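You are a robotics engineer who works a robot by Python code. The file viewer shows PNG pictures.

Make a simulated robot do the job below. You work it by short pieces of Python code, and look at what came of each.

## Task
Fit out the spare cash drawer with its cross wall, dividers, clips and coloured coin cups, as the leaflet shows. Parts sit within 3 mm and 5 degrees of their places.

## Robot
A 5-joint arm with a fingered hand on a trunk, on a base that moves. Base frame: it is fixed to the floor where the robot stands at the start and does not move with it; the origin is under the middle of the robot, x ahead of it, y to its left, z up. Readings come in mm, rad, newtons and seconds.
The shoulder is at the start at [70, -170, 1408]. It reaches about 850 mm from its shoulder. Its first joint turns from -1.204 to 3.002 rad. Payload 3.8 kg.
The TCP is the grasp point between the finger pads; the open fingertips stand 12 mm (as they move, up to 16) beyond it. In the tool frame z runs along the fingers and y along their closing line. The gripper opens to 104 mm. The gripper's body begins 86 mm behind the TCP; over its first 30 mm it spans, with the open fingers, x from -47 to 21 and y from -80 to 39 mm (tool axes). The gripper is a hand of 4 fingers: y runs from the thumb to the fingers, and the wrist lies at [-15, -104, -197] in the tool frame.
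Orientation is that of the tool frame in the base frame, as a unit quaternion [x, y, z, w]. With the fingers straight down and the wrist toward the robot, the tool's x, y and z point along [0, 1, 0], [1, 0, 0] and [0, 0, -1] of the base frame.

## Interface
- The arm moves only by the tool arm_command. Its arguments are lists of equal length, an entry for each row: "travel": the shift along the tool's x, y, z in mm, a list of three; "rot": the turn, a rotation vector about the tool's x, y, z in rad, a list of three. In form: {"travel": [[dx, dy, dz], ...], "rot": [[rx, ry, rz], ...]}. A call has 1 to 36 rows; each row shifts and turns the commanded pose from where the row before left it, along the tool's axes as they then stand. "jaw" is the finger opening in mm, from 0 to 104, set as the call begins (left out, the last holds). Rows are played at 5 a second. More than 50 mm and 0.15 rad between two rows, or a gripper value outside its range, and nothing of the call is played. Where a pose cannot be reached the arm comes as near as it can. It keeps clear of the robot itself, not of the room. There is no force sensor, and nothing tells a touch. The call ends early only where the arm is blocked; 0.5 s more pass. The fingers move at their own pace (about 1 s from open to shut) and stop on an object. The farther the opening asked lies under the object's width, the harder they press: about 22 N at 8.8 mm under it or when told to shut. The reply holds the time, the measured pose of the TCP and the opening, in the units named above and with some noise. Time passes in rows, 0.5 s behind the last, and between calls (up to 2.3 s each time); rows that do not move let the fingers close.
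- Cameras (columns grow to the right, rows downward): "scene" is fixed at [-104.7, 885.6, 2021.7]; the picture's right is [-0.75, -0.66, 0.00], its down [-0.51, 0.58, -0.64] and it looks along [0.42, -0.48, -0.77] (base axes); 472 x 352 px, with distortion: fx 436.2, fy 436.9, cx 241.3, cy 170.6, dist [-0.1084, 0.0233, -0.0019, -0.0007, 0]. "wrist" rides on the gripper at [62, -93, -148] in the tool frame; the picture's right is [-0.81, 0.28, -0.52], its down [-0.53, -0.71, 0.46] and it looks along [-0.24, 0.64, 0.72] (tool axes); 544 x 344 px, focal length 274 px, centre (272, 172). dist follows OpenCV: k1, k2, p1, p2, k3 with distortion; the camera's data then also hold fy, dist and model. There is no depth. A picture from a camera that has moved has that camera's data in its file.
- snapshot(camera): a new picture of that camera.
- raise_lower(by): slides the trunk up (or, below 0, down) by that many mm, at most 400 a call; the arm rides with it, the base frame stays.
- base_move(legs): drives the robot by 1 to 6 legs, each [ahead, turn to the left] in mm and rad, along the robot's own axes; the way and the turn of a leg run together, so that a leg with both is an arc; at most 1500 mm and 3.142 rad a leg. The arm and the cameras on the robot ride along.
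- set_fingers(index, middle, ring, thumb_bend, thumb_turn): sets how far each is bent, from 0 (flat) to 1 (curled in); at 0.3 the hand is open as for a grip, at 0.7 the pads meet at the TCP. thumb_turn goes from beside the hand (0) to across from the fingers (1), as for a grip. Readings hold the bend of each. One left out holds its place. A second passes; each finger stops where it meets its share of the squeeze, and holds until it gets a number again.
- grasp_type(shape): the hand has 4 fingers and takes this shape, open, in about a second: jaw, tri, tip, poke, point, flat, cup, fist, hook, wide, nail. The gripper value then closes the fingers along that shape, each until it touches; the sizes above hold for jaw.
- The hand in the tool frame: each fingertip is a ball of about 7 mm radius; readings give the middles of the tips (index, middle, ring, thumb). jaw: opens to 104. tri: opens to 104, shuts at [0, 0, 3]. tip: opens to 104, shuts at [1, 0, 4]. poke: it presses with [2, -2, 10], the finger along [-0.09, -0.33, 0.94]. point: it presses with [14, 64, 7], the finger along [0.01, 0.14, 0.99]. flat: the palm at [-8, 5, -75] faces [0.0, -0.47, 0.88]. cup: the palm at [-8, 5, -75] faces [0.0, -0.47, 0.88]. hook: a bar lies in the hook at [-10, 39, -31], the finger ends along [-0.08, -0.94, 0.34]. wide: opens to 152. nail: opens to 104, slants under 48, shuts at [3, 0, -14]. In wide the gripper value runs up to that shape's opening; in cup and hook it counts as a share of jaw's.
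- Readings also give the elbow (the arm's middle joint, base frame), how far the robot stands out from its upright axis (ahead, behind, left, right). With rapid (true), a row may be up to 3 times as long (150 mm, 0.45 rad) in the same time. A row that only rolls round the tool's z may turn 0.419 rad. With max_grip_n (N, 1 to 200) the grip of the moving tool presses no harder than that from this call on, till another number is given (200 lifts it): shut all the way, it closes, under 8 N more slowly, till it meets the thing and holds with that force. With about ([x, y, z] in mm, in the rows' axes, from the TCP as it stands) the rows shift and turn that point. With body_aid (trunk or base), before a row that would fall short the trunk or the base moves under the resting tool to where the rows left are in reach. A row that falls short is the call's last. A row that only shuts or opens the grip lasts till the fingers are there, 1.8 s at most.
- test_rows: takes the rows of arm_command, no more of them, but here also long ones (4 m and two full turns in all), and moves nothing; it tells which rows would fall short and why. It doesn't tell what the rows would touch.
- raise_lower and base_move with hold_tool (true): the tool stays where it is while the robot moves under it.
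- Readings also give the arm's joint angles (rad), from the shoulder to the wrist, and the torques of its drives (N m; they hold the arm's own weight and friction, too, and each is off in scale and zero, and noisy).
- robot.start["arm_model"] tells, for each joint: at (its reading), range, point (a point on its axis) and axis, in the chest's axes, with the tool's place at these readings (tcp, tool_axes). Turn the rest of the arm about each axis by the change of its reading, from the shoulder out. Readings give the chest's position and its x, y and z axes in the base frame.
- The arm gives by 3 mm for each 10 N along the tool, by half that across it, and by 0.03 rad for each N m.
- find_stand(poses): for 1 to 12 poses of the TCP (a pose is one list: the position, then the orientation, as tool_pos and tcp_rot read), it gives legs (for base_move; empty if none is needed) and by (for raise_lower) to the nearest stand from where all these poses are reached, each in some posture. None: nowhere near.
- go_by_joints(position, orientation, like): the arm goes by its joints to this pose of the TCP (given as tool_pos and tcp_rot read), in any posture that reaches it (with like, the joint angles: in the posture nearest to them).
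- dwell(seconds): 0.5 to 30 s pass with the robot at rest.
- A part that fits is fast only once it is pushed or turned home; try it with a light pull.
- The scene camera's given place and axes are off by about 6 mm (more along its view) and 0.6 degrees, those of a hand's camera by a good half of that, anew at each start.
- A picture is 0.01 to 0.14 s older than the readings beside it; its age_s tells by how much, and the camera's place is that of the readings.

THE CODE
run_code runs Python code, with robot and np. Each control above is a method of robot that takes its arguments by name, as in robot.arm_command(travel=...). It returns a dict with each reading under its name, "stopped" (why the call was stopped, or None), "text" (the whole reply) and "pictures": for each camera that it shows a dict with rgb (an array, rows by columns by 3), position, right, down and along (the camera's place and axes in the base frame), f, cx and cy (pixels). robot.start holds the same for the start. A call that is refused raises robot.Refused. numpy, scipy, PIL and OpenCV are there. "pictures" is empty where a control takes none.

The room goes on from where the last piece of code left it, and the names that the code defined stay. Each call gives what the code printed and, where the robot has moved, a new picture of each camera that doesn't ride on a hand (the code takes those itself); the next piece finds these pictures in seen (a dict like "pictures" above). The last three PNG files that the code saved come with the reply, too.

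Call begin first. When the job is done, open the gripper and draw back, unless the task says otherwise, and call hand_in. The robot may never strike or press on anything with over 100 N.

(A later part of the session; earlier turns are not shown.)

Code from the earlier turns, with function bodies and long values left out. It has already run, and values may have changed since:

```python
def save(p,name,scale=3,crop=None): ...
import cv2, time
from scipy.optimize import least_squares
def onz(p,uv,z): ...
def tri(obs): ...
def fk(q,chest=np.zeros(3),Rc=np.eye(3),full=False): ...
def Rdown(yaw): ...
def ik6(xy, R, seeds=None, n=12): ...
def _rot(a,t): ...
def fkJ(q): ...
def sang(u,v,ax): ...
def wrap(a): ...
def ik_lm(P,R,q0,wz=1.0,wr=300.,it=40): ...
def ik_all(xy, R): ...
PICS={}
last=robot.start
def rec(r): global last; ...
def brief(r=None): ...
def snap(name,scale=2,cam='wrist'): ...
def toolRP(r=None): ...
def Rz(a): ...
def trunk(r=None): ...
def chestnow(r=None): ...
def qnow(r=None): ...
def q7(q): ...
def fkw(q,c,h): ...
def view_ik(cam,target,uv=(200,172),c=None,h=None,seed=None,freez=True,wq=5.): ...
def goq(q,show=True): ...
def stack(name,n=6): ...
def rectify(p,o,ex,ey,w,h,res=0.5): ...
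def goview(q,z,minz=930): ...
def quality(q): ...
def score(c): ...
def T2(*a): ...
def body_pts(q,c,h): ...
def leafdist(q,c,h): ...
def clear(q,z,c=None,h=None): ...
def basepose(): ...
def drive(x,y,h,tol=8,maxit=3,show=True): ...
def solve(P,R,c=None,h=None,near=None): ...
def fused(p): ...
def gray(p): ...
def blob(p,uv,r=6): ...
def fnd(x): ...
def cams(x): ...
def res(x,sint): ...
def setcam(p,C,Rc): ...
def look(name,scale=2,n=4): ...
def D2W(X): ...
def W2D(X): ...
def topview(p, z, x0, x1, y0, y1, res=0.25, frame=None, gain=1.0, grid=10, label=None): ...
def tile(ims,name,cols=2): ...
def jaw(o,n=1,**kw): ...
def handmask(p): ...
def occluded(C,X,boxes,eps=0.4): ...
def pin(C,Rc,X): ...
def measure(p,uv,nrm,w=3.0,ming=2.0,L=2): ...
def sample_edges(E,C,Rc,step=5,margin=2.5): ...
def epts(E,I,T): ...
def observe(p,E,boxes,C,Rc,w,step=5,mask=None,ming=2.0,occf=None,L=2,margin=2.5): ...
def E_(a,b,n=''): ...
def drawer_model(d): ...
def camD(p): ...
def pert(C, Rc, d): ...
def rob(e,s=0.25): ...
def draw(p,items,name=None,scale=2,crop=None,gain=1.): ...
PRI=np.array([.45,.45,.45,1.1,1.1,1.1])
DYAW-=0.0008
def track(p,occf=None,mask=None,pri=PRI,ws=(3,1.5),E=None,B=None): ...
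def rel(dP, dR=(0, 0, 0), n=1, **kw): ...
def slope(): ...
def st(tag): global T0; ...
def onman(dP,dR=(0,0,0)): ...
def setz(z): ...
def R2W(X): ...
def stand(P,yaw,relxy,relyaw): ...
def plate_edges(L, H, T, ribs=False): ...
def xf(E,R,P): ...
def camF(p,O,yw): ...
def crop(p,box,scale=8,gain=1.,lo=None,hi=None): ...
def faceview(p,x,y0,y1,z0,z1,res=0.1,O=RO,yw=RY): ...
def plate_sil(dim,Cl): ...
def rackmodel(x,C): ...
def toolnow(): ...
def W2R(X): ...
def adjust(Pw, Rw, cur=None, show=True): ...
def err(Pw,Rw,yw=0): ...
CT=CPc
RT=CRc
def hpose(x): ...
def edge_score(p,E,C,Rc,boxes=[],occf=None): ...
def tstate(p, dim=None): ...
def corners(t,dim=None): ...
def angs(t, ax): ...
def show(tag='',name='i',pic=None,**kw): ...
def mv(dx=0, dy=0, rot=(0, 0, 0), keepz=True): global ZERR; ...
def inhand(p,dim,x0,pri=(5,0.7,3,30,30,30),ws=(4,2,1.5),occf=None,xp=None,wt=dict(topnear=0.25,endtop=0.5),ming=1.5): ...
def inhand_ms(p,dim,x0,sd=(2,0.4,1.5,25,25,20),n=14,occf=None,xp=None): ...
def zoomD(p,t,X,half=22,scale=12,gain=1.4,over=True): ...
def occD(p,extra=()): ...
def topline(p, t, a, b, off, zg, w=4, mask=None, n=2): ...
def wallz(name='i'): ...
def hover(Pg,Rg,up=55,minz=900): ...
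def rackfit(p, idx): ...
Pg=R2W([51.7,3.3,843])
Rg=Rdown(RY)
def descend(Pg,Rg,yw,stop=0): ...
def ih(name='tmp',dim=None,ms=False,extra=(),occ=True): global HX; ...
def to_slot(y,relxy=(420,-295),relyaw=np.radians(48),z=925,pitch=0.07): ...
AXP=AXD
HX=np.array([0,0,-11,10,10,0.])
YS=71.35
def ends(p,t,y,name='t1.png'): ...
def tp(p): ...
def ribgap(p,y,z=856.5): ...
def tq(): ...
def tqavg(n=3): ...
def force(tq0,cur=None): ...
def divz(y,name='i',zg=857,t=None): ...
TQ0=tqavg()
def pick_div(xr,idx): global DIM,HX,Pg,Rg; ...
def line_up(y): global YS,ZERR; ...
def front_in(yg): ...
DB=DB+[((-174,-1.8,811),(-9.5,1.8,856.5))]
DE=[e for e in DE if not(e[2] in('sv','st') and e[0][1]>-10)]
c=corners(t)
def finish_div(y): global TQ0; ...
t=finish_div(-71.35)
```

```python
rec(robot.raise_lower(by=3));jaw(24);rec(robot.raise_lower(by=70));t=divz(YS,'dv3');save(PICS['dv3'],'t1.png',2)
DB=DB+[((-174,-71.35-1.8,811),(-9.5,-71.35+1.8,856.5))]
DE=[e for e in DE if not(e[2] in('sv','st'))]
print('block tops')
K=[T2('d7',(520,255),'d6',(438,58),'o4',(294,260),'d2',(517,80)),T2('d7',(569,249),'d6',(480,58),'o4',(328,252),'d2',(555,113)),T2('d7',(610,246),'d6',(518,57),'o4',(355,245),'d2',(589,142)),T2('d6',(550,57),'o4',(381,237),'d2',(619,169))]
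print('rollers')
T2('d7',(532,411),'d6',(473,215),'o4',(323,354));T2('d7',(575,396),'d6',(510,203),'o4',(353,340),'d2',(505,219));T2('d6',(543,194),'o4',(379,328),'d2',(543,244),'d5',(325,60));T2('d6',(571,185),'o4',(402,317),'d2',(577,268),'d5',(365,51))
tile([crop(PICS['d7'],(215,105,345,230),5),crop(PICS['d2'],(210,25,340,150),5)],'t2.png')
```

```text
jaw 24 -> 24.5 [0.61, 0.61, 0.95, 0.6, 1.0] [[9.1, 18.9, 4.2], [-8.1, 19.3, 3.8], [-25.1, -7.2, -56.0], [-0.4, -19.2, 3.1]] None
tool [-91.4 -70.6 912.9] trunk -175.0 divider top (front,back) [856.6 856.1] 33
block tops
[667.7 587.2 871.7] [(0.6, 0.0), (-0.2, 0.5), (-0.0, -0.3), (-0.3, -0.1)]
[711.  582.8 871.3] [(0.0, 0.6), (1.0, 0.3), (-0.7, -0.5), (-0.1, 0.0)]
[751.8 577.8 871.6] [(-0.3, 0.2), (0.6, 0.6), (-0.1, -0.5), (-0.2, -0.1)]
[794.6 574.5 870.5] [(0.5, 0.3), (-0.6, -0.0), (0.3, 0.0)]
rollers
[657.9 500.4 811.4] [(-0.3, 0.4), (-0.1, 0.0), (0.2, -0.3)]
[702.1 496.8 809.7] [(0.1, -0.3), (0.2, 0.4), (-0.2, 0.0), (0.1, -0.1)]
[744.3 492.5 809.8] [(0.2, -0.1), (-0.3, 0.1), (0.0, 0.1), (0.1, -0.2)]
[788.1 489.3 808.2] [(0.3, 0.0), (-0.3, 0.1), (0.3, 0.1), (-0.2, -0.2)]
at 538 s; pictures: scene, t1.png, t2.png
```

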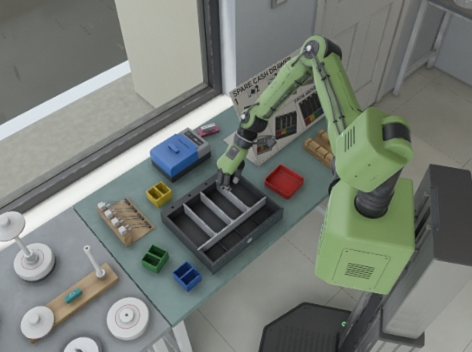

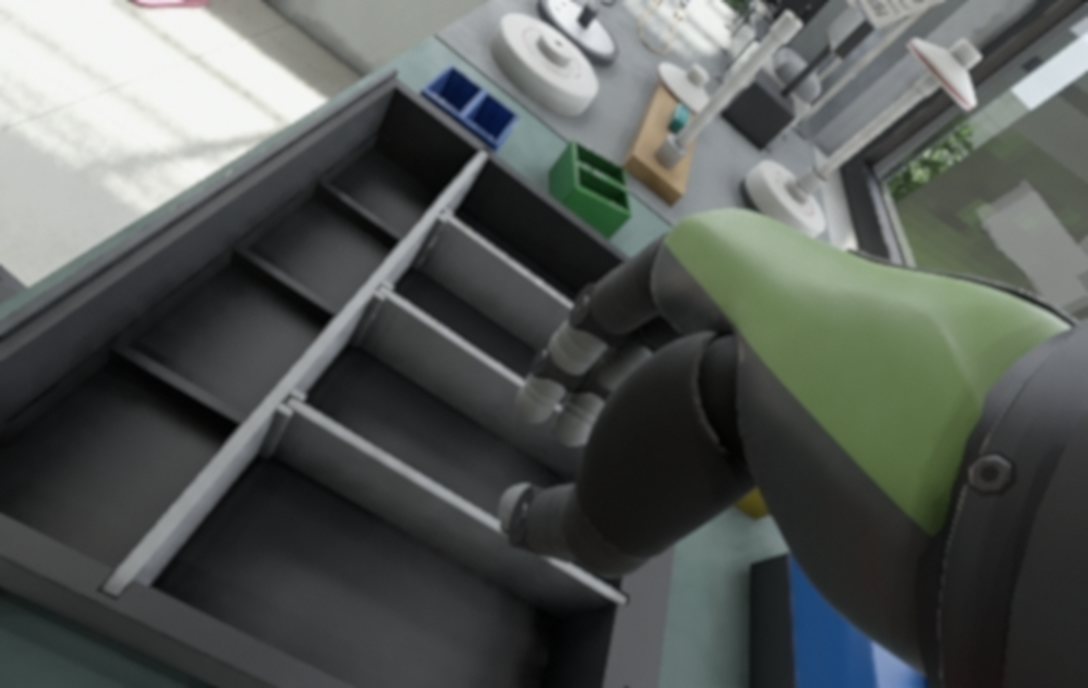

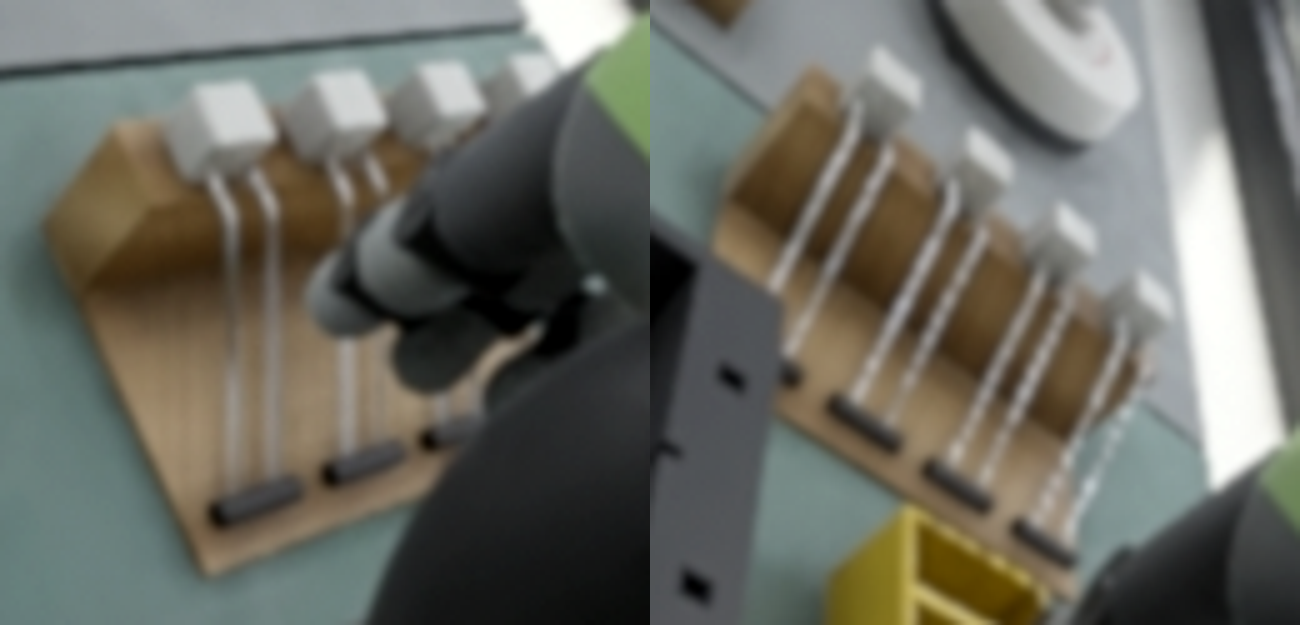

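```python
LS0=T2('o4',(146,200),'d7',(337,138),'dv3',(672,152),'dv1',(657,194));LS1=T2('o4',(176,72),'dv3',(790,18),'dv1',(810,35),'o2',(662,148))
LB=T2('o4',(237,88),'d7',(487,17),'dv3',(800,187),'d2',(590,45));LT=T2('dv3',(965,50),'dv1',(1025,65),'o2',(795,128))
LEGS=np.array([[380,655],[390,740],[290,-340]])
def best_stands(Pw,Rw,xmax=170,n=4,fixb=None):
    out=[];yaw=np.arctan2(Rw[1,1],Rw[0,1])
    for ry in np.radians(np.arange(-10,91,10)):
        for x in range(350,651,25):
            for y in range(-500,-199,25):
                b=stand(Pw,yaw,(x,y),ry+1e-4)
                if b[0]>xmax or b[0]>250+0.091*(b[1]+364)-140 or np.linalg.norm(LEGS-b[:2],axis=1).min()<365:continue
                s_=solve(Pw,Rw,np.r_[b[:2],0],b[2])
                if s_ is None:continue
                q,z=s_
                if q[1]<1.2:continue
                out.append((score((0,0,0,0,q,quality(q))),b,q,z,np.degrees(ry),x,y))
    out.sort(key=lambda o:o[0])
    for o in out[:n]:print('  %.2f'%o[0],np.round(o[1],2),o[2].round(2),round(o[3]),'rel',round(o[4]),o[5],o[6],np.round(quality(o[2]),2))
    return out
CY=np.arctan2(K[3][1]-K[0][1],K[3][0]-K[0][0]);print(np.degrees(CY))
for k in(0,3): print('clip',k);best_stands(K[k]-[0,0,5],Rdown(CY+np.pi/2))
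for y in(107,-107): print('hole',y);best_stands(D2W([0,y,875]),Rdown(DYAW))
```

```text
[613.6 722.2 833.9] [(-0.2, 0.2), (-0.2, -0.3), (-0.1, -0.4), (0.5, 0.6)]
[611.2 722.2 988.5] [(-0.1, 0.7), (0.5, 0.2), (-0.3, 0.6), (0.1, -0.8)]
[807.2 837.9 855.2] [(-0.5, 0.3), (-0.0, -0.2), (1.0, -0.1), (-0.4, 0.2)]
[ 805.3  837.3 1055.7] [(0.5, 0.1), (-0.3, -0.2), (-0.2, 0.0)]
-5.72943100815594
clip 0
  1.75 [168.67 300.48   1.12] [-0.81  2.18  1.99 -0.17  1.91] 1181 rel 20 475 -325 [-0.9  -0.51 -2.52  0.03  0.03  0.05  0.35]
  1.85 [135.3  288.81   1.12] [-0.8   2.2   1.86 -0.03  1.94] 1168 rel 20 500 -350 [-1.04 -0.38 -4.    0.03  0.03  0.05  0.35]
  1.87 [106.16 406.09   0.95] [-0.8   2.11  1.86  0.07  1.71] 1183 rel 30 475 -350 [-1.11 -0.39 -3.02  0.03  0.03  0.05  0.35]
  1.89 [146.15 311.33   1.12] [-0.82  2.12  1.92 -0.1   1.85] 1193 rel 20 475 -350 [-0.92 -0.4  -2.41  0.03  0.03  0.05  0.33]
clip 3
  2.52 [161.23 296.99   1.12] [-0.82  2.13  1.5   0.32  1.86] 1150 rel 20 525 -450 [-1.35  0.15 -6.62  0.03  0.03  0.05  0.33]
  2.54 [160.42 352.88   1.12] [-0.87  1.96  1.52  0.28  1.69] 1206 rel 20 475 -475 [-1.08  0.18 -4.13  0.03  0.04  0.05  0.28]
  2.60 [149.56 330.36   1.12] [-0.85  2.03  1.47  0.33  1.76] 1177 rel 20 500 -475 [-1.23  0.23 -5.43  0.03  0.04  0.05  0.3 ]
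  2.72 [137.9  363.74   1.12] [-0.87  1.95  1.43  0.37  1.67] 1200 rel 20 475 -500 [-1.14  0.32 -4.84  0.03  0.04  0.05  0.28]
hole 107
  3.83 [ 91.18 965.84  -0.09] [-0.93  2.25  1.3   0.27  2.25] 1139 rel 0 575 -500 [ -1.24   0.48 -11.16   0.04   0.04   0.05   0.23]
  4.01 [ 31.14 842.87   0.09] [-1.02  2.26  1.49 -0.06  2.4 ] 1205 rel -10 550 -475 [-0.67  0.26 -9.56  0.03  0.03  0.06  0.13]
  4.04 [ 33.33 817.96   0.09] [-1.03  2.3   1.56 -0.13  2.45] 1211 rel -10 550 -450 [ -0.58   0.2  -10.17   0.03   0.03   0.06   0.13]
  4.06 [ 28.95 867.77   0.09] [-1.01  2.22  1.42  0.02  2.37] 1198 rel -10 550 -500 [-0.76  0.33 -9.28  0.03  0.03  0.06  0.14]
hole -107
  4.01 [ 12.57 629.67   0.09] [-1.02  2.26  1.49 -0.06  2.4 ] 1205 rel -10 550 -475 [-0.67  0.26 -9.56  0.03  0.03  0.06  0.13]
  4.04 [ 14.76 604.77   0.09] [-1.03  2.3   1.56 -0.13  2.45] 1211 rel -10 550 -450 [ -0.58   0.2  -10.17   0.03   0.03   0.06   0.13]
  4.06 [ 10.38 654.58   0.09] [-1.01  2.22  1.42  0.02  2.37] 1198 rel -10 550 -500 [-0.76  0.33 -9.28  0.03  0.03  0.06  0.14]
  4.13 [ 16.94 579.86   0.09] [-1.04  2.35  1.62 -0.2   2.5 ] 1216 rel -10 550 -425 [ -0.49   0.17 -11.17   0.03   0.03   0.07   0.12]
at 538 s; pictures: none, as the robot has not moved
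```

```python
print('table corner');T2('dv3',(437,35),'dv1',(352,62),'o2',(399,189),'o3',(226,65))
print('table edge',onz(PICS['r4'],(0,262),803),onz(PICS['r4'],(250,338),803), 'right edge',onz(PICS['v1'],(390,330),803))
setz(1440);r=rec(robot.grasp_type(shape='tip'));jaw(44)
drive(135,330,1.05)
RC=Rdown(CY+np.pi/2)
hover(K[0]+[20,-10,-5],RC,up=60,minz=930);look('c1')
hover(K[1]+[45,-10,-5],RC,up=50,minz=915);look('c2')
```

```text
table corner
[356.8 679.4 800.4] [(-0.5, 0.3), (-0.5, 0.1), (-0.2, -0.3), (0.9, -0.2)]
table edge [291.359   0.909 803.   ] [ 289.48  -190.329  803.   ] right edge [ 462.904 -406.635  803.   ]
jaw 44 -> 43.8 [0.53, 0.93, 0.95, 0.53, 1.0] [[0.4, 28.4, 4.5], [-9.2, -3.5, -47.7], [-25.3, -6.4, -55.2], [0.5, -30.4, 3.1]] None
legs [[0.0, -0.32], [135.17, 0.0], [0.0, 0.86]] -> [135.8   330.1     1.054] None
q [-0.81  2.14  1.85  0.02  1.82] 1239 {'leaf': 312, 'low': 902} {'leaf': 271, 'low': 842}
t 552.0 stop None tcp [687.1, 576.7, 927.1] rot [0.05, 0.999, -0.001, -0.001] open 43.2 q [-0.805  2.143  1.847  0.023  1.824] chest [136.5, 330.2, 1237.7] base [139.8, 330.3, 1.051]
q [-0.81  2.14  1.6   0.27  1.82] 1205 {'leaf': 287, 'low': 891} {'leaf': 254, 'low': 841}
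t 555.1 stop None tcp [755.9, 573.3, 917.2] rot [0.05, 0.999, -0.001, 0.0] open 43.2 q [-0.808  2.142  1.593  0.272  1.822] chest [135.1, 330.0, 1204.2] base [139.8, 330.3, 1.051]
at 556 s; pictures: scene, c1.png, c2.png
```

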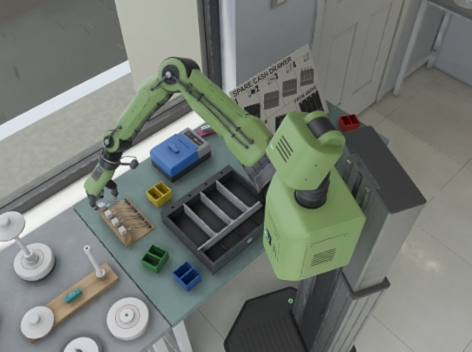

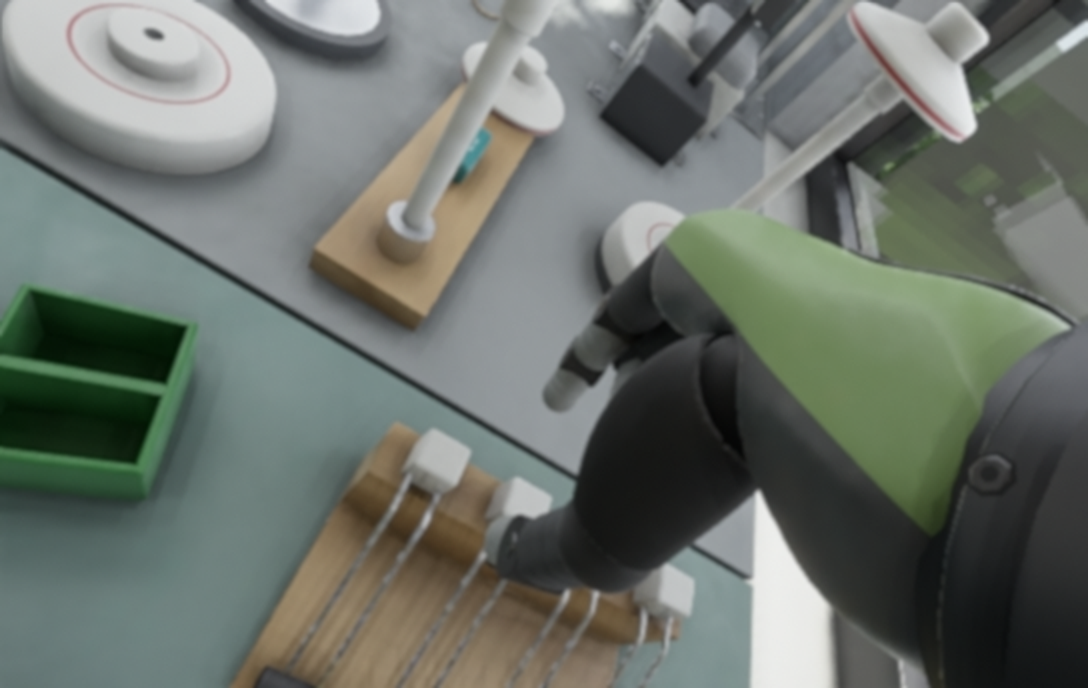

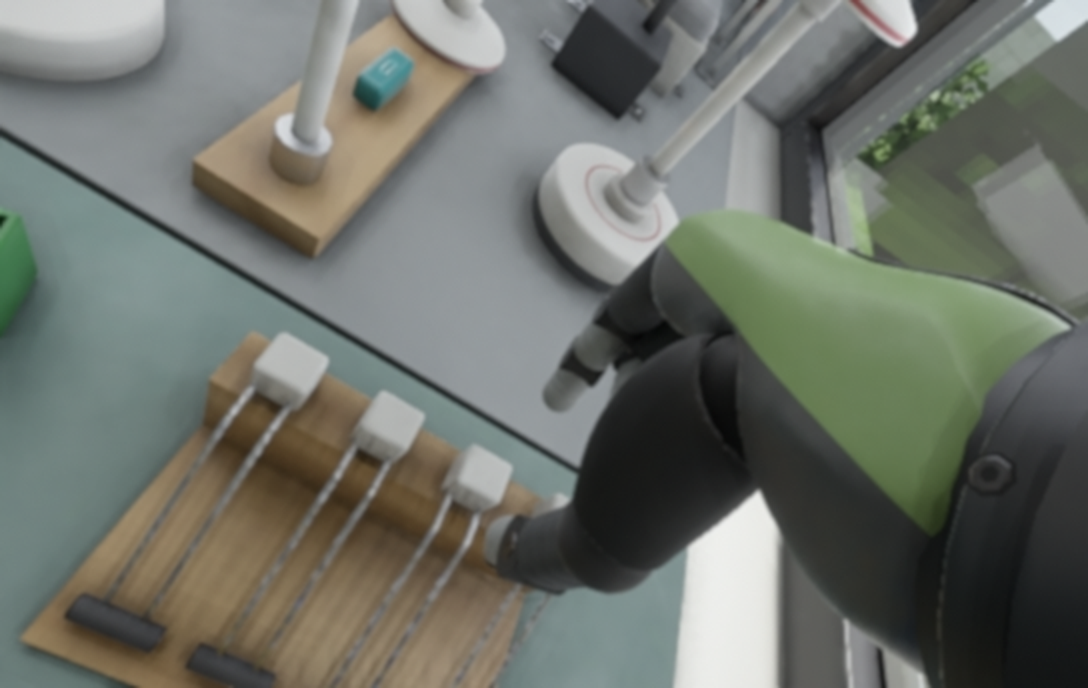

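```python
CO=np.r_[K[0][:2],0]
tile([topview(PICS[k],871.5,-25,150,-35,25,0.14,frame=(CO,CY),grid=5,label=k).rotate(-90,expand=True) for k in('c1','c2','d7')],'t1.png',1)
tile([crop(PICS['c2'],(110,155,180,225),8),crop(PICS['c1'],(185,205,255,275),8),crop(PICS['d7'],(235,110,305,180),8),crop(PICS['c2'],(195,210,265,280),8)],'t2.png')
```

```text
at 556 s; pictures: t1.png, t2.png
```

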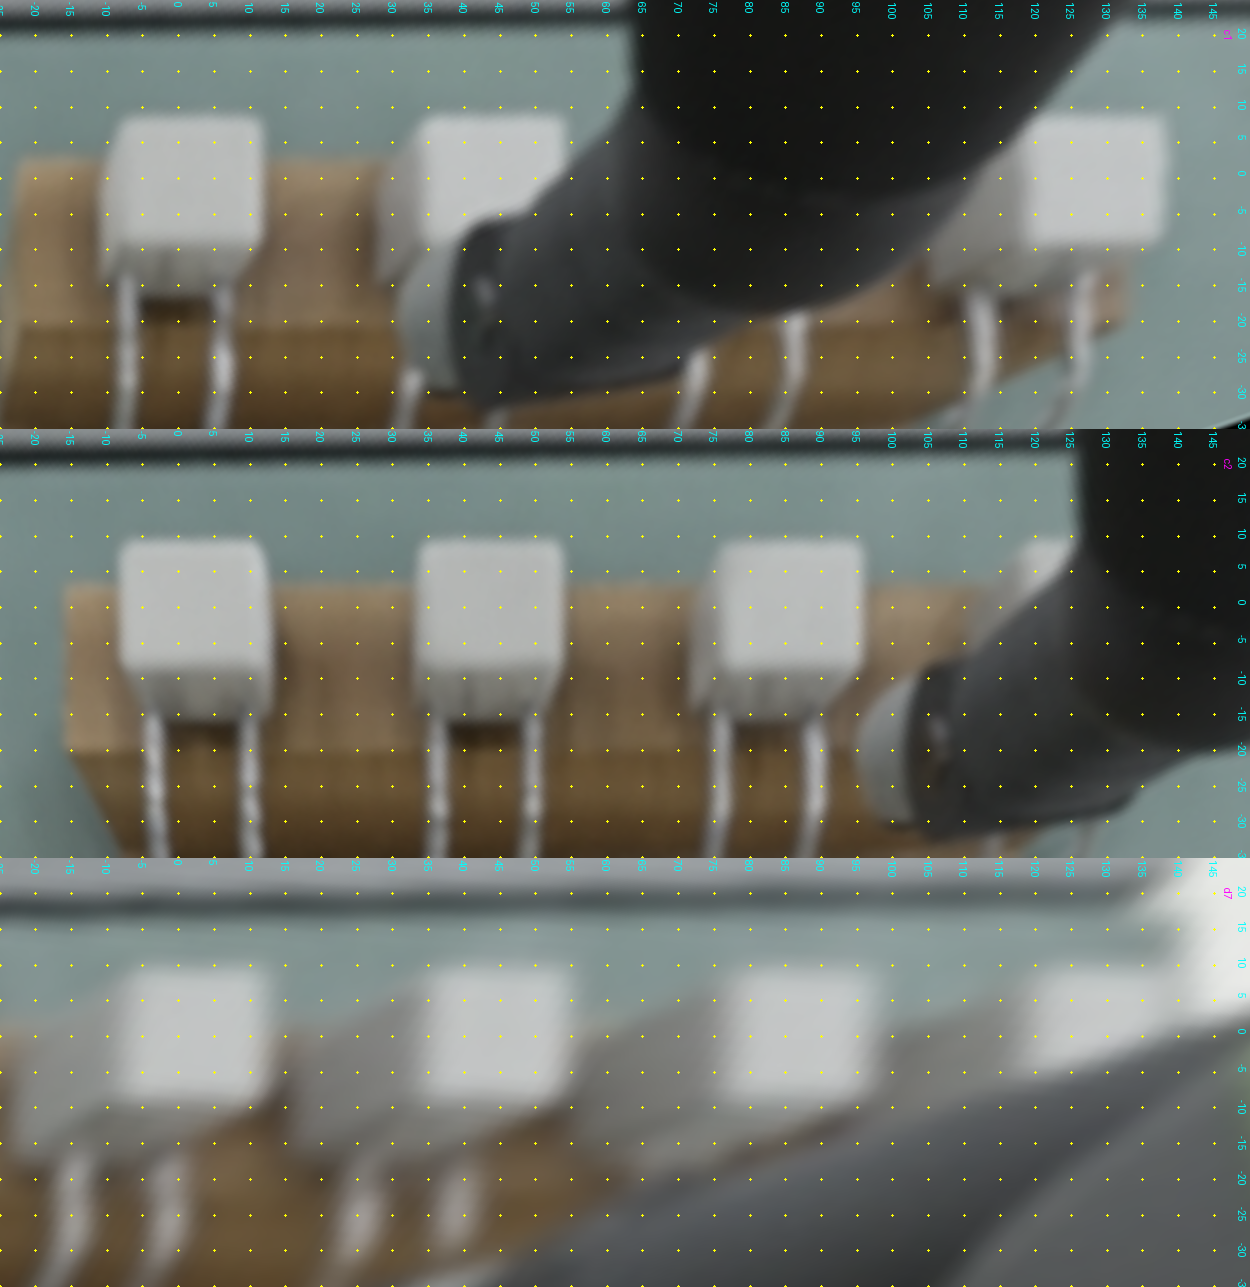

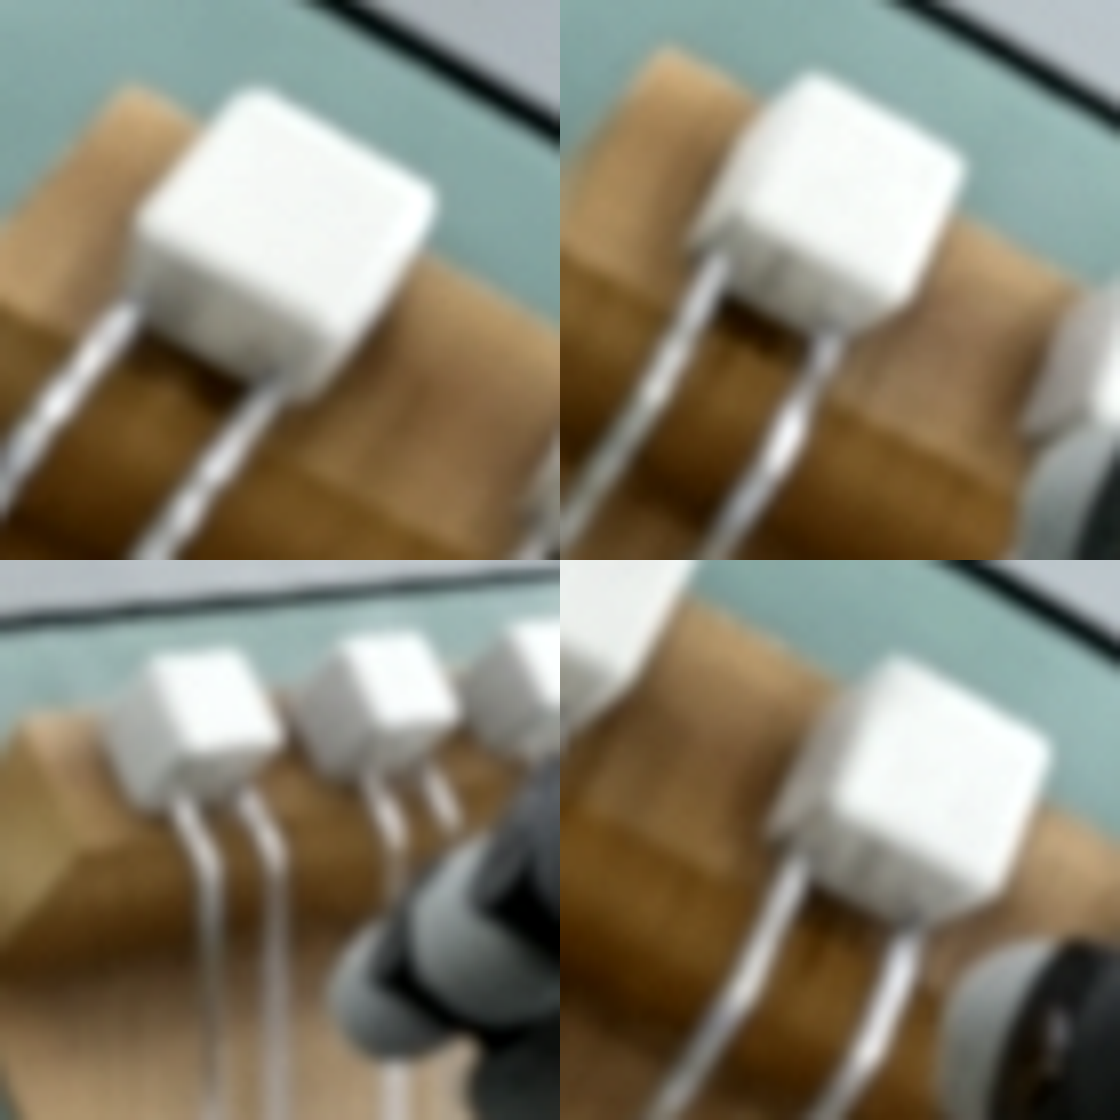

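```python
def ridge(p,uv,nrm,w=3.0,L=3,hw=2.6):
    if 'g32' not in p:p['g32']=p['rgb'].astype(np.float32)[...,2].copy()
    ss=np.arange(-w-hw,w+hw+.01,0.2);tt=np.arange(-L,L+.1,1.);tg=np.c_[-nrm[:,1],nrm[:,0]]
    G=(uv[:,None,None,:]+ss[None,:,None,None]*nrm[:,None,None,:]+tt[None,None,:,None]*tg[:,None,None,:]).reshape(len(uv),-1,2).astype(np.float32)
    V=cv2.remap(p['g32'],G[...,0],G[...,1],cv2.INTER_CUBIC,borderMode=cv2.BORDER_REPLICATE).reshape(len(uv),len(ss),len(tt)).mean(2)
    k=int(round(hw/0.2));g=V[:,k:-k]-0.5*(V[:,:-2*k]+V[:,2*k:]);sc=ss[k:-k]
    i=np.clip((g*np.exp(-sc**2/(2*w*w))).argmax(1),2,len(sc)-3);a=np.arange(len(uv))
    y0,y1,y2=g[a,i-2],g[a,i],g[a,i+2];dl=0.5*(y0-y2)/np.minimum(y0-2*y1+y2,-1e-6)*0.4
    return sc[i]+np.clip(dl,-.4,.4),np.where((y1>6)&(y1>=y0)&(y1>=y2),y1/3,0)
_measure0=measure
def observe2(p,E,boxes,C,Rc,w,mask=None,step=2,occf=None,ming=2.):
    global measure
    idx=[[i for i,e in enumerate(E) if (e[2]=='wire')==k] for k in(False,True)];out=[]
    for k,ii in enumerate(idx):
        if not ii: continue
        if k: measure=lambda p,uv,nr,w,ming,L:ridge(p,uv,nr,w)
        try: I,T,uv,nr,g=observe(p,[E[i] for i in ii],boxes,C,Rc,w,step=step*(2 if k else 1),mask=mask,occf=occf,ming=ming,L=1.0,margin=2.5)
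        finally: measure=_measure0
        out.append((np.array(ii)[I],T,uv,nr,g))
    return [np.concatenate([o[j] for o in out]) for j in range(5)]
CLP=dict(W=20.,D=18.,H=16.,wx=7.,wz=-12.,wy=-22.,ry=-87.,rz=-61.)
def clip_edges(g,Cl,side=None):
    # local: x across, y toward the back (away from the arm), z up; origin on top of the head
    w,d,h=g['W']/2,g['D']/2,g['H'];sx=side if side is not None else (0 if abs(Cl[0])<w+25 else np.sign(Cl[0]))
    E=[E_((-w,d,0),(w,d,0),'back'),E_((-w,-d,0),(w,-d,0),'front'),E_((-w,-d,-h),(w,-d,-h),'fbot')]
    for s in(1,-1):
        if s==sx: E+=[E_((s*w,-d,-h),(s*w,d,-h),'sbot'),E_((s*w,d,-h),(s*w,d,0),'vert'),E_((s*w,-d,0),(s*w,d,0),'sin')]
        elif sx: E+=[E_((s*w,-d,0),(s*w,d,0),'side'),E_((s*w,-d,-h),(s*w,-d,0),'vert')]
        elif s*Cl[0]<w: E+=[E_((s*w,-d,0),(s*w,d,0),'side')]
        E+=[E_((s*g['wx'],-d-2,g['wz']),(s*g['wx'],g['wy'],g['wz']),'wire'),E_((s*g['wx'],g['wy'],g['wz']),(s*g['wx'],g['ry']+5,g['rz']+3.8),'wire')]
    return E
WTC=dict(front=0.4,sin=0.4,fbot=0.6)
ck=['c1','c2','d7','d6','d2'];cn=['W','D','H','wx','wz','wy','rz'];n0=len(cn)
x=np.r_[[CLP[n] for n in cn],871.5,[2,0,0,44,0,0,86,0,0,128,0,0],np.zeros(6*len(ck))];NP=n0+13
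def standmodel(x,C,C0):
    g=dict(CLP);g.update(zip(cn,x));E=[];B=[]
    for i in range(4):
        px,py,a=x[n0+1+3*i:n0+4+3*i];R=Rz(a/1000);P=np.array([px,py,x[n0]])
        E+=xf(clip_edges(g,C0-[42*i+2,0,871]),R,P);B.append((P-[10,9,16],P+[10,9,0]))
    return E,B
for w in(3,2,1.5):
    OB=[]
    for i,k in enumerate(ck):
        C0,R0=camF(PICS[k],CO,CY);C,Rc=pert(C0,R0,x[NP+6*i:NP+6+6*i]);E,B=standmodel(x,C,C0);OB.append(observe2(PICS[k],E,B,C,Rc,w))
    def f(x,raw=False):
        out=[]
        for i,k in enumerate(ck):
            I,T,uv,nr,g=OB[i];dd=x[NP+6*i:NP+6+6*i];C0,R0=camF(PICS[k],CO,CY);C,Rc=pert(C0,R0,dd);E,B=standmodel(x,C,C0)
            e=((pin(C,Rc,epts(E,I,T)[0])[0]-uv)*nr).sum(1);g=g*np.array([WTC.get(E[j][2],1) for j in I])
            out+=[e] if raw else [rob(e)*g*0.5,dd/PRI]
        return out if raw else np.concatenate(out)
    o=least_squares(f,x,max_nfev=12);x=o.x
print(dict(zip(cn,x[:n0].round(2).tolist())),x[n0],x[n0+1:NP].reshape(4,3),x[NP:].reshape(-1,6).round(2),sep='\n');print([(len(e),round(float(np.median(np.abs(e))),2)) for e in f(x,True)])
CX=x.copy();CLP.update(zip(cn,x[:n0].tolist()))
for i,k,cr in ((1,'c2',(20,150,300,344)),(2,'d7',(225,105,345,225))):
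    C0,R0=camF(PICS[k],CO,CY);C,Rc=pert(C0,R0,x[NP+6*i:NP+6+6*i]);E,B=standmodel(x,C,C0)
    draw(PICS[k],[('E',(E,C,Rc),(255,0,0)),('pts',OB[i][2],(0,255,0))],'t%d.png'%i,4.5 if i==1 else 7,crop=cr)
```

```text
{'W': 19.53, 'D': 17.3, 'H': 18.47, 'wx': 7.0, 'wz': -11.84, 'wy': -23.26, 'rz': -64.9}
872.8186548675261
[[  1.679  -0.149  11.247]
 [ 43.793  -0.09    6.22 ]
 [ 85.553  -0.28   11.642]
 [127.454  -0.252  13.199]]
[[ 0.13  0.49 -0.09  0.19  0.12 -0.02]
 [-0.18 -0.39  0.34 -0.3   0.01  0.05]
 [ 0.22 -0.16  0.06 -0.22 -0.13  0.02]
 [-0.13  0.14 -0.09  0.06  0.28  0.41]
 [-0.03 -0.09 -0.22 -0.43  0.26 -0.19]]
[(158, 0.17), (229, 0.12), (99, 0.13), (194, 0.17), (149, 0.12)]
at 556 s; pictures: t1.png, t2.png
```

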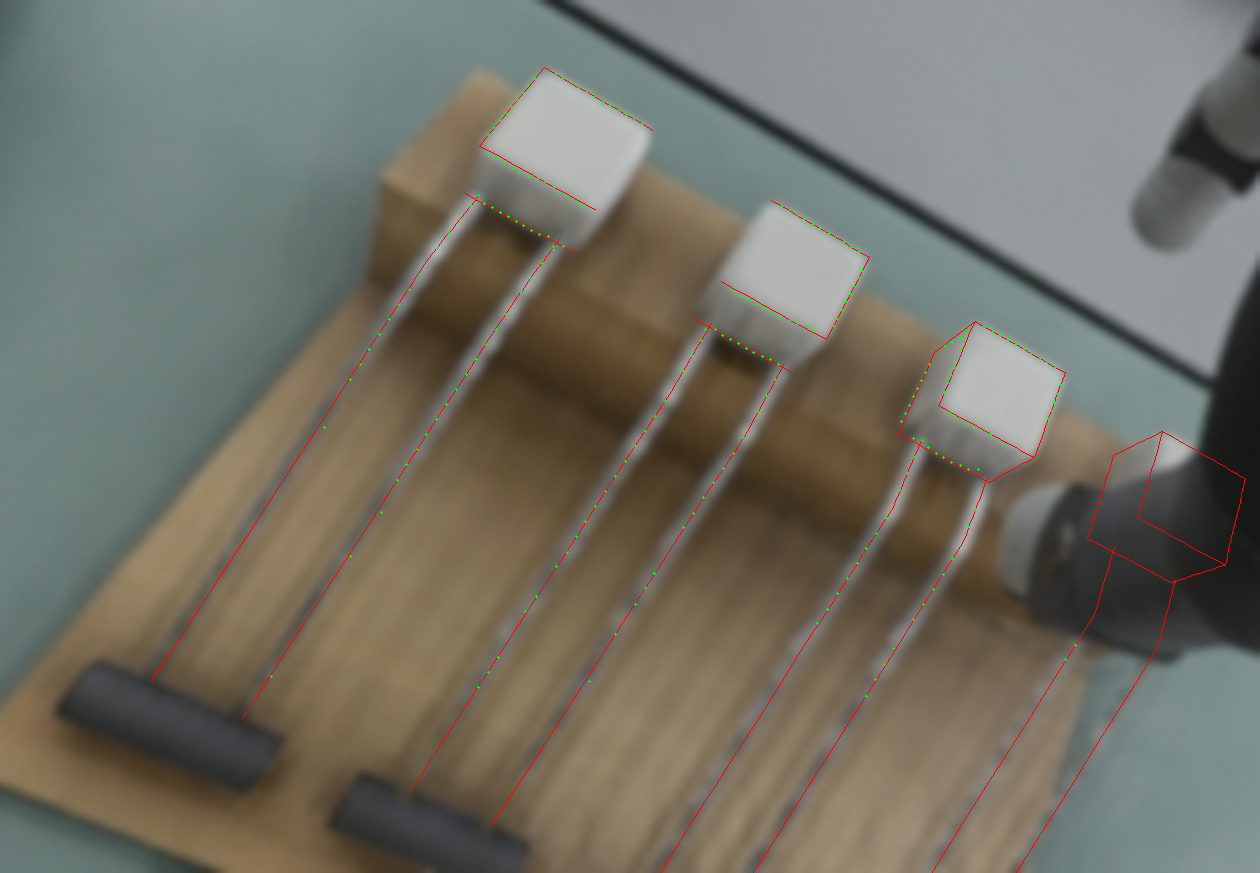

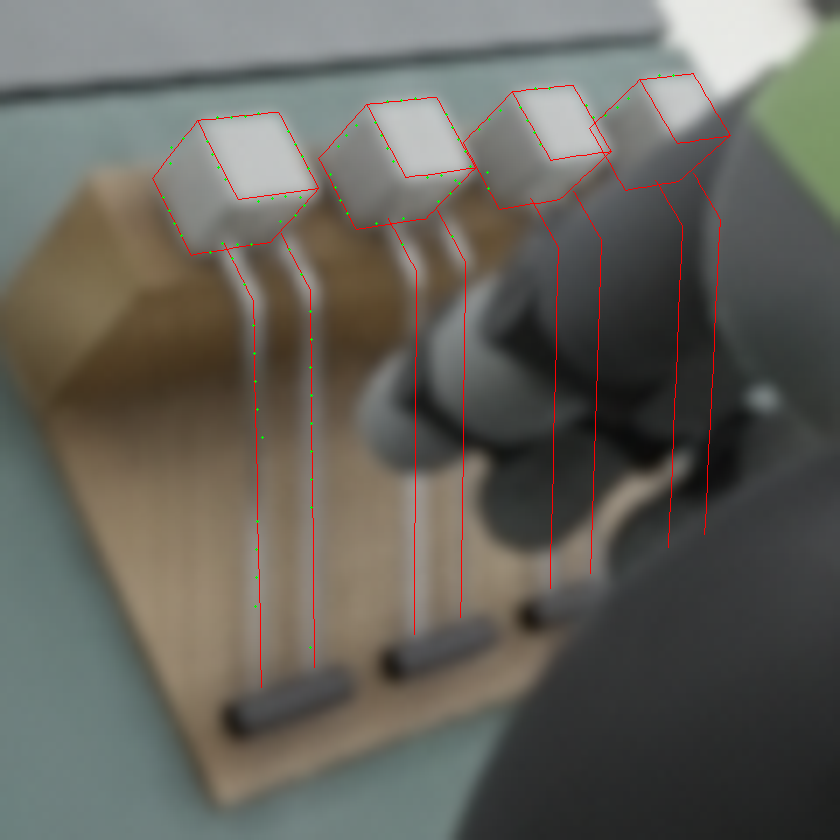

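```python
def C2W(X): return np.array(X,float)@Rz(CY).T+CO
def standfit(p,idx):
    x=np.zeros(6);C0,R0=camF(p,CO,CY);E,B=standmodel(CX,C0,C0)
    E=[e for e in E if int(round((e[0][0]-1.7)/42)) in idx];B=[B[i] for i in idx]
    for w in(3,1.5):
        C,Rc=pert(C0,R0,x);I,T,uv,nr,g=observe2(p,E,B,C,Rc,w);X=epts(E,I,T)[0];g=g*np.array([WTC.get(E[j][2],1) for j in I])
        o=least_squares(lambda x:np.r_[rob(((pin(*pert(C0,R0,x),X)[0]-uv)*nr).sum(1))*g*.5,x/PRI/1.5],x);x=o.x
    print('stand corr',x.round(1),len(I));return x
def over_clip(i):
    global Pg,Rg
    px,py,a=CX[n0+1+3*i:n0+4+3*i];Pg=C2W([px+0.2,py,869.6]);Rg=Rdown(CY+np.pi/2+0.01)
    hover(Pg,Rg,up=35,minz=900);p=look('c3',0);standfit(p,list(range(i,4)))
    descend(Pg,Rg,CY,stop=14);
    e,a=descend(Pg,Rg,CY);p=look('c4',0);x=standfit(p,list(range(i,4)));print('true err',(e+x[:3]).round(1));return p
jaw(36);p=over_clip(0)
a=crop(p,(205,160,345,290),5,lo=0,hi=220)
jaw(24);jaw(0,n=5,max_grip_n=12);p=look('c5',0);tile([a,crop(p,(205,160,345,290),5,lo=0,hi=220)],'t1.png')
```

```text
jaw 36 -> 33.7 [0.58, 0.94, 0.96, 0.57, 1.0] [[1.3, 22.1, 3.7], [-9.1, -4.2, -48.0], [-25.1, -7.3, -56.3], [-0.2, -22.5, 3.5]] None
q [-0.79  2.18  1.9  -0.02  1.86] 1208 {'leaf': 305, 'low': 880} {'leaf': 281, 'low': 845}
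t 558.4 stop None tcp [669.0, 586.2, 904.2] rot [0.045, 0.999, 0.0, -0.002] open 35.8 q [-0.787  2.185  1.906 -0.021  1.861] chest [135.6, 330.2, 1206.9] base [139.8, 330.3, 1.051]
stand corr [-0.   0.  -0.1  0.4 -0.2 -0.4] 184
err [-0.4 -0.1 34.4] [-0.7  4.6 -0.3] trunk -200.0
err [-0.7 -0.7 13.8] [-3.8  2.  -0.3] trunk -220.0
err [-0.6 -0.6 13.8] [-3.8  2.1 -0.3] trunk -220.0
err [ 0.2 -0.1  1.1] [-2.7  2.9 -0.5] trunk -234.0
stand corr [-0.8  0.3 -0.4  1.1  0.2 -2.4] 196
true err [-0.7  0.2  0.7]
jaw 24 -> 23.8 [0.64, 0.94, 0.96, 0.61, 1.0] [[-0.1, 15.0, 3.6], [-9.0, -4.3, -48.9], [-24.9, -7.4, -57.1], [0.5, -17.8, 1.9]] None
jaw 0 -> 16.1 [0.65, 1.0, 1.0, 0.64, 1.0] [[1.1, 13.8, 4.0], [-9.4, -3.3, -58.2], [-24.8, -5.7, -65.2], [-0.1, -14.4, 2.0]] None
at 567 s; pictures: scene, t1.png
```

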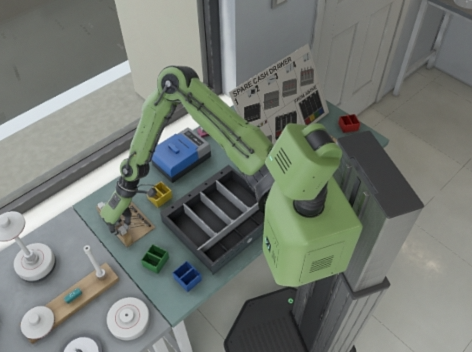

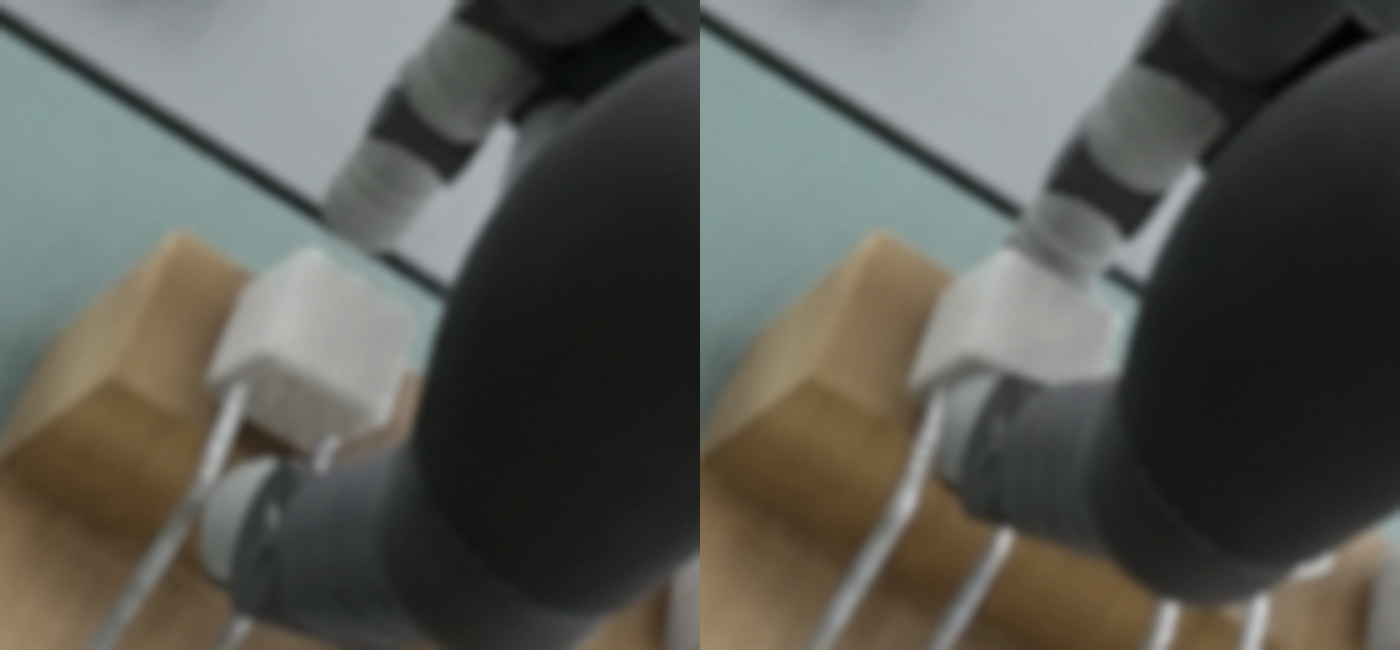

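```python
TQ0=tqavg();ims=[]
for by in(4,8,10,25):
    rec(robot.raise_lower(by=by));p=look('c6',0);print(by,last['tool_pos'],force(TQ0).round(1),last['opening'],last['fingertips'][0],last['fingertips'][3]);ims.append(crop(p,(195,170,335,344),3.8,lo=0,hi=220))
tile(ims,'t1.png',2)
```

```text
4 [669.2, 586.5, 873.5] [ 0.1 -0.5  0.1] 16.1 [1.1, 13.8, 4.0] [-0.1, -14.4, 2.0]
8 [670.2, 587.2, 880.0] [ 0.2 -0.8  0.1] 16.1 [1.1, 13.8, 4.0] [-0.1, -14.4, 2.0]
10 [670.2, 588.3, 892.8] [ 0.1 -0.2 -0.1] 16.1 [1.1, 13.8, 4.0] [-0.1, -14.4, 2.0]
25 [670.0, 586.9, 915.7] [ 0.   0.1 -0.8] 16.1 [1.1, 13.8, 4.0] [-0.1, -14.4, 2.0]
at 575 s; pictures: scene, t1.png
```

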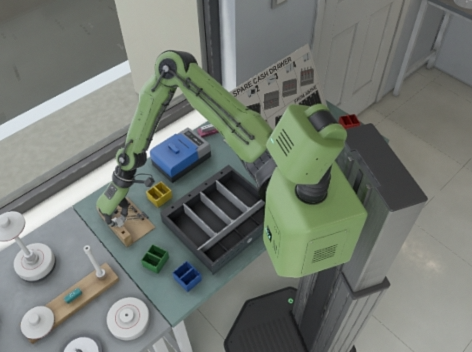

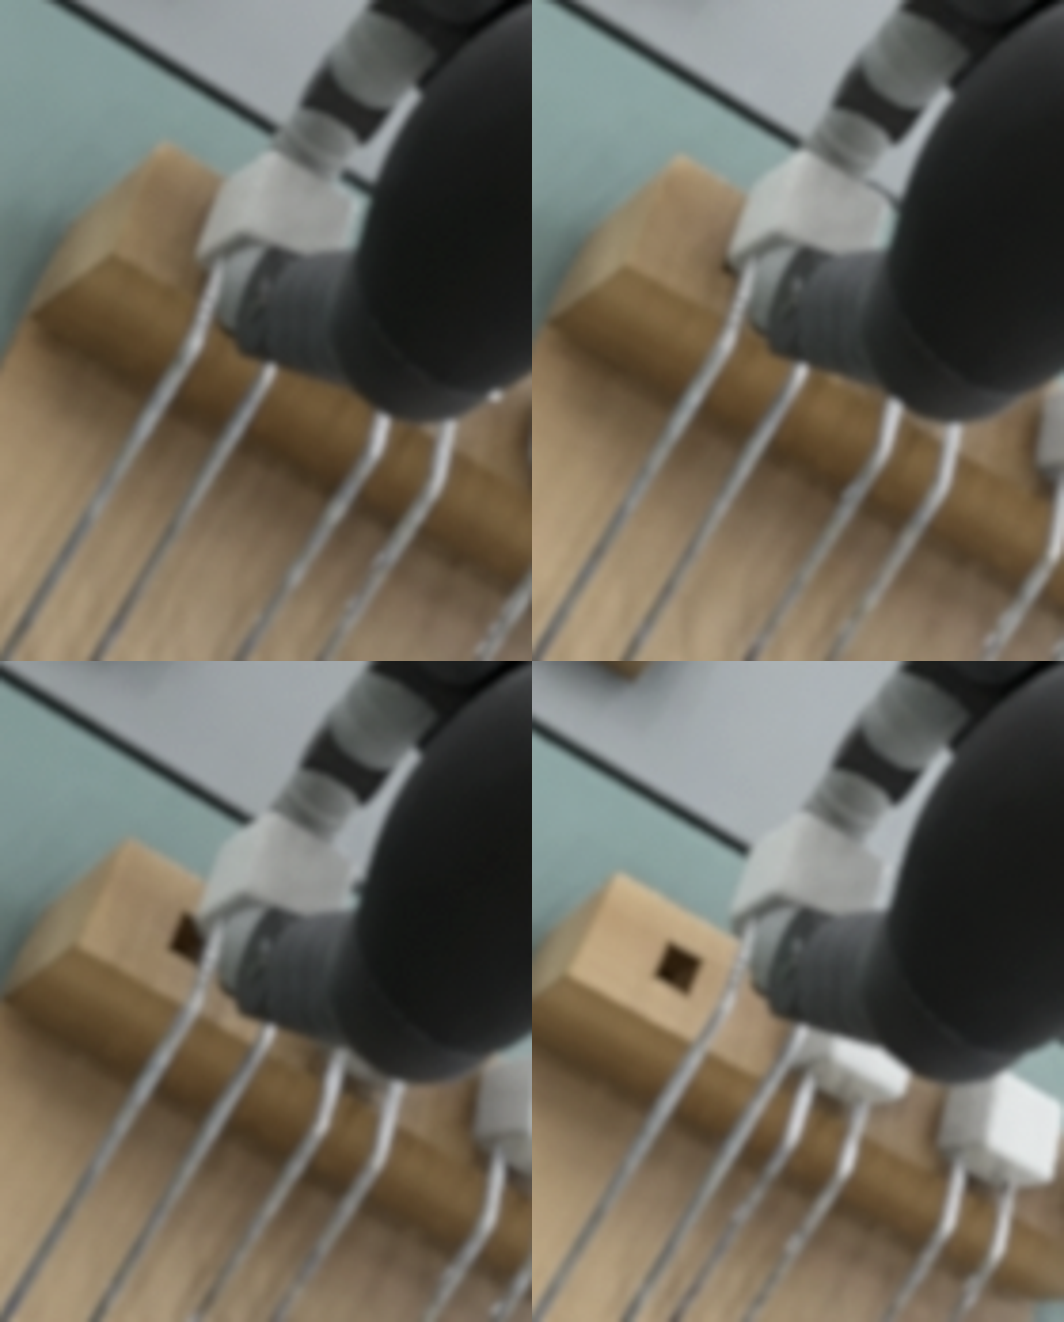

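```python
CM=np.zeros((344,544),np.uint8)
cv2.fillPoly(CM,[np.array([(250,246),(258,234),(286,233),(289,218),(282,217),(265,210),(272,185),(290,150),(330,110),(365,99),(430,120),(544,150),(544,344),(452,344),(380,255),(350,262),(325,278),(305,285),(288,275),(265,268),(252,259)],np.int32)],1)
p=PICS['c6'];
# camera correction from the three clips left
def standfit(p,idx,mask=None):
    x=np.zeros(6);C0,R0=camF(p,CO,CY);E,B=standmodel(CX,C0,C0)
    E=[e for e in E if int(round((e[0][0]-1.7)/42)) in idx];B=[B[i] for i in idx]
    for w in(2.5,1.5):
        C,Rc=pert(C0,R0,x);I,T,uv,nr,g=observe2(p,E,B,C,Rc,w,mask=mask);X=epts(E,I,T)[0];g=g*np.array([WTC.get(E[j][2],1) for j in I])
        o=least_squares(lambda x:np.r_[rob(((pin(*pert(C0,R0,x),X)[0]-uv)*nr).sum(1))*g*.5,x/PRI/1.5],x);x=o.x
    print('stand corr',x.round(1),len(I));return x
x=standfit(p,[1,2,3],CM);C,Rc=pert(*camF(p,CO,CY),x)
uv=blob(p,(195+(678-532)/3.8,170+(968-661)/3.8),9);print(uv)
v=Rc.T@np.r_[(uv-[271.5,171.5])/273.5,1]
for z in(852,854,856):print(z,(C+v*(z-C[2])/v[2]).round(2))
def cinhand(p,x0,pri=(1.5,0.6,1.5,60,60,60),ws=(2.5,1.5,1.2),xp=None):
    x=np.array(x0,float);xp=x.copy() if xp is None else np.array(xp,float);pri=np.array(pri,float)
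    E0=[e for e in clip_edges(CLP,None,side=-1) if e[2]!='sin']
    def model(x):
        R,P=hpose(x);return xf(E0,R,P)
    for w in ws:
        E=model(x);I,T,uv,nr,g=observe2(p,E,[],CT,RT,w,mask=CM,step=1.5);g=g*np.array([WTC.get(E[j][2],1) for j in I])
        def f(x):
            e=((pin(CT,RT,epts(model(x),I,T)[0])[0]-uv)*nr).sum(1);return np.r_[rob(e)*g*0.5,(x-xp)/pri]
        o=least_squares(f,x,max_nfev=15);x=o.x
    E=model(x);e=((pin(CT,RT,epts(E,I,T)[0])[0]-uv)*nr).sum(1)
    R,P=hpose(x);cov=np.linalg.inv(o.jac.T@o.jac)
    p['ih']=dict(x=x,E=E,uv=uv,med=np.median(np.abs(e)),n=len(e),sd=np.sqrt(np.diag(cov)),peg=P+R@[0,0,-28]);return p['ih']
ims=[]
for k in('c5','c6'):
    h=cinhand(PICS[k],[-0.6,-0.3,-2.5,0,0,0]);print(k,h['x'].round(1),h['sd'].round(1),h['n'],round(h['med'],2),'peg',h['peg'].round(2))
    ims.append(draw(PICS[k],[('E',(h['E'],CT,RT),(255,0,0)),('pts',h['uv'],(0,255,0))],None,6,crop=(195,195,305,344)))
tile(ims,'t1.png')
```

```text
stand corr [-0.   0.1  0.2  0.4  0.3 -0.7] 170
[232.928 250.329]
852 [  2.03   0.32 852.  ]
854 [  1.45  -0.54 854.  ]
856 [  0.87  -1.41 856.  ]
c5 [ -0.9  -0.2  -2.8   5.   29.  -21.9] [ 0.3  0.5  0.8 28.9 14.8 12.8] 47 0.1 peg [-0.14 -0.33 25.21]
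c6 [ -1.3  -0.3  -2.6  14.9  46.7 -24.9] [ 0.3  0.5  0.8 37.2 17.2 17.4] 52 0.26 peg [ 0.02 -0.69 25.33]
at 575 s; pictures: t1.png
```

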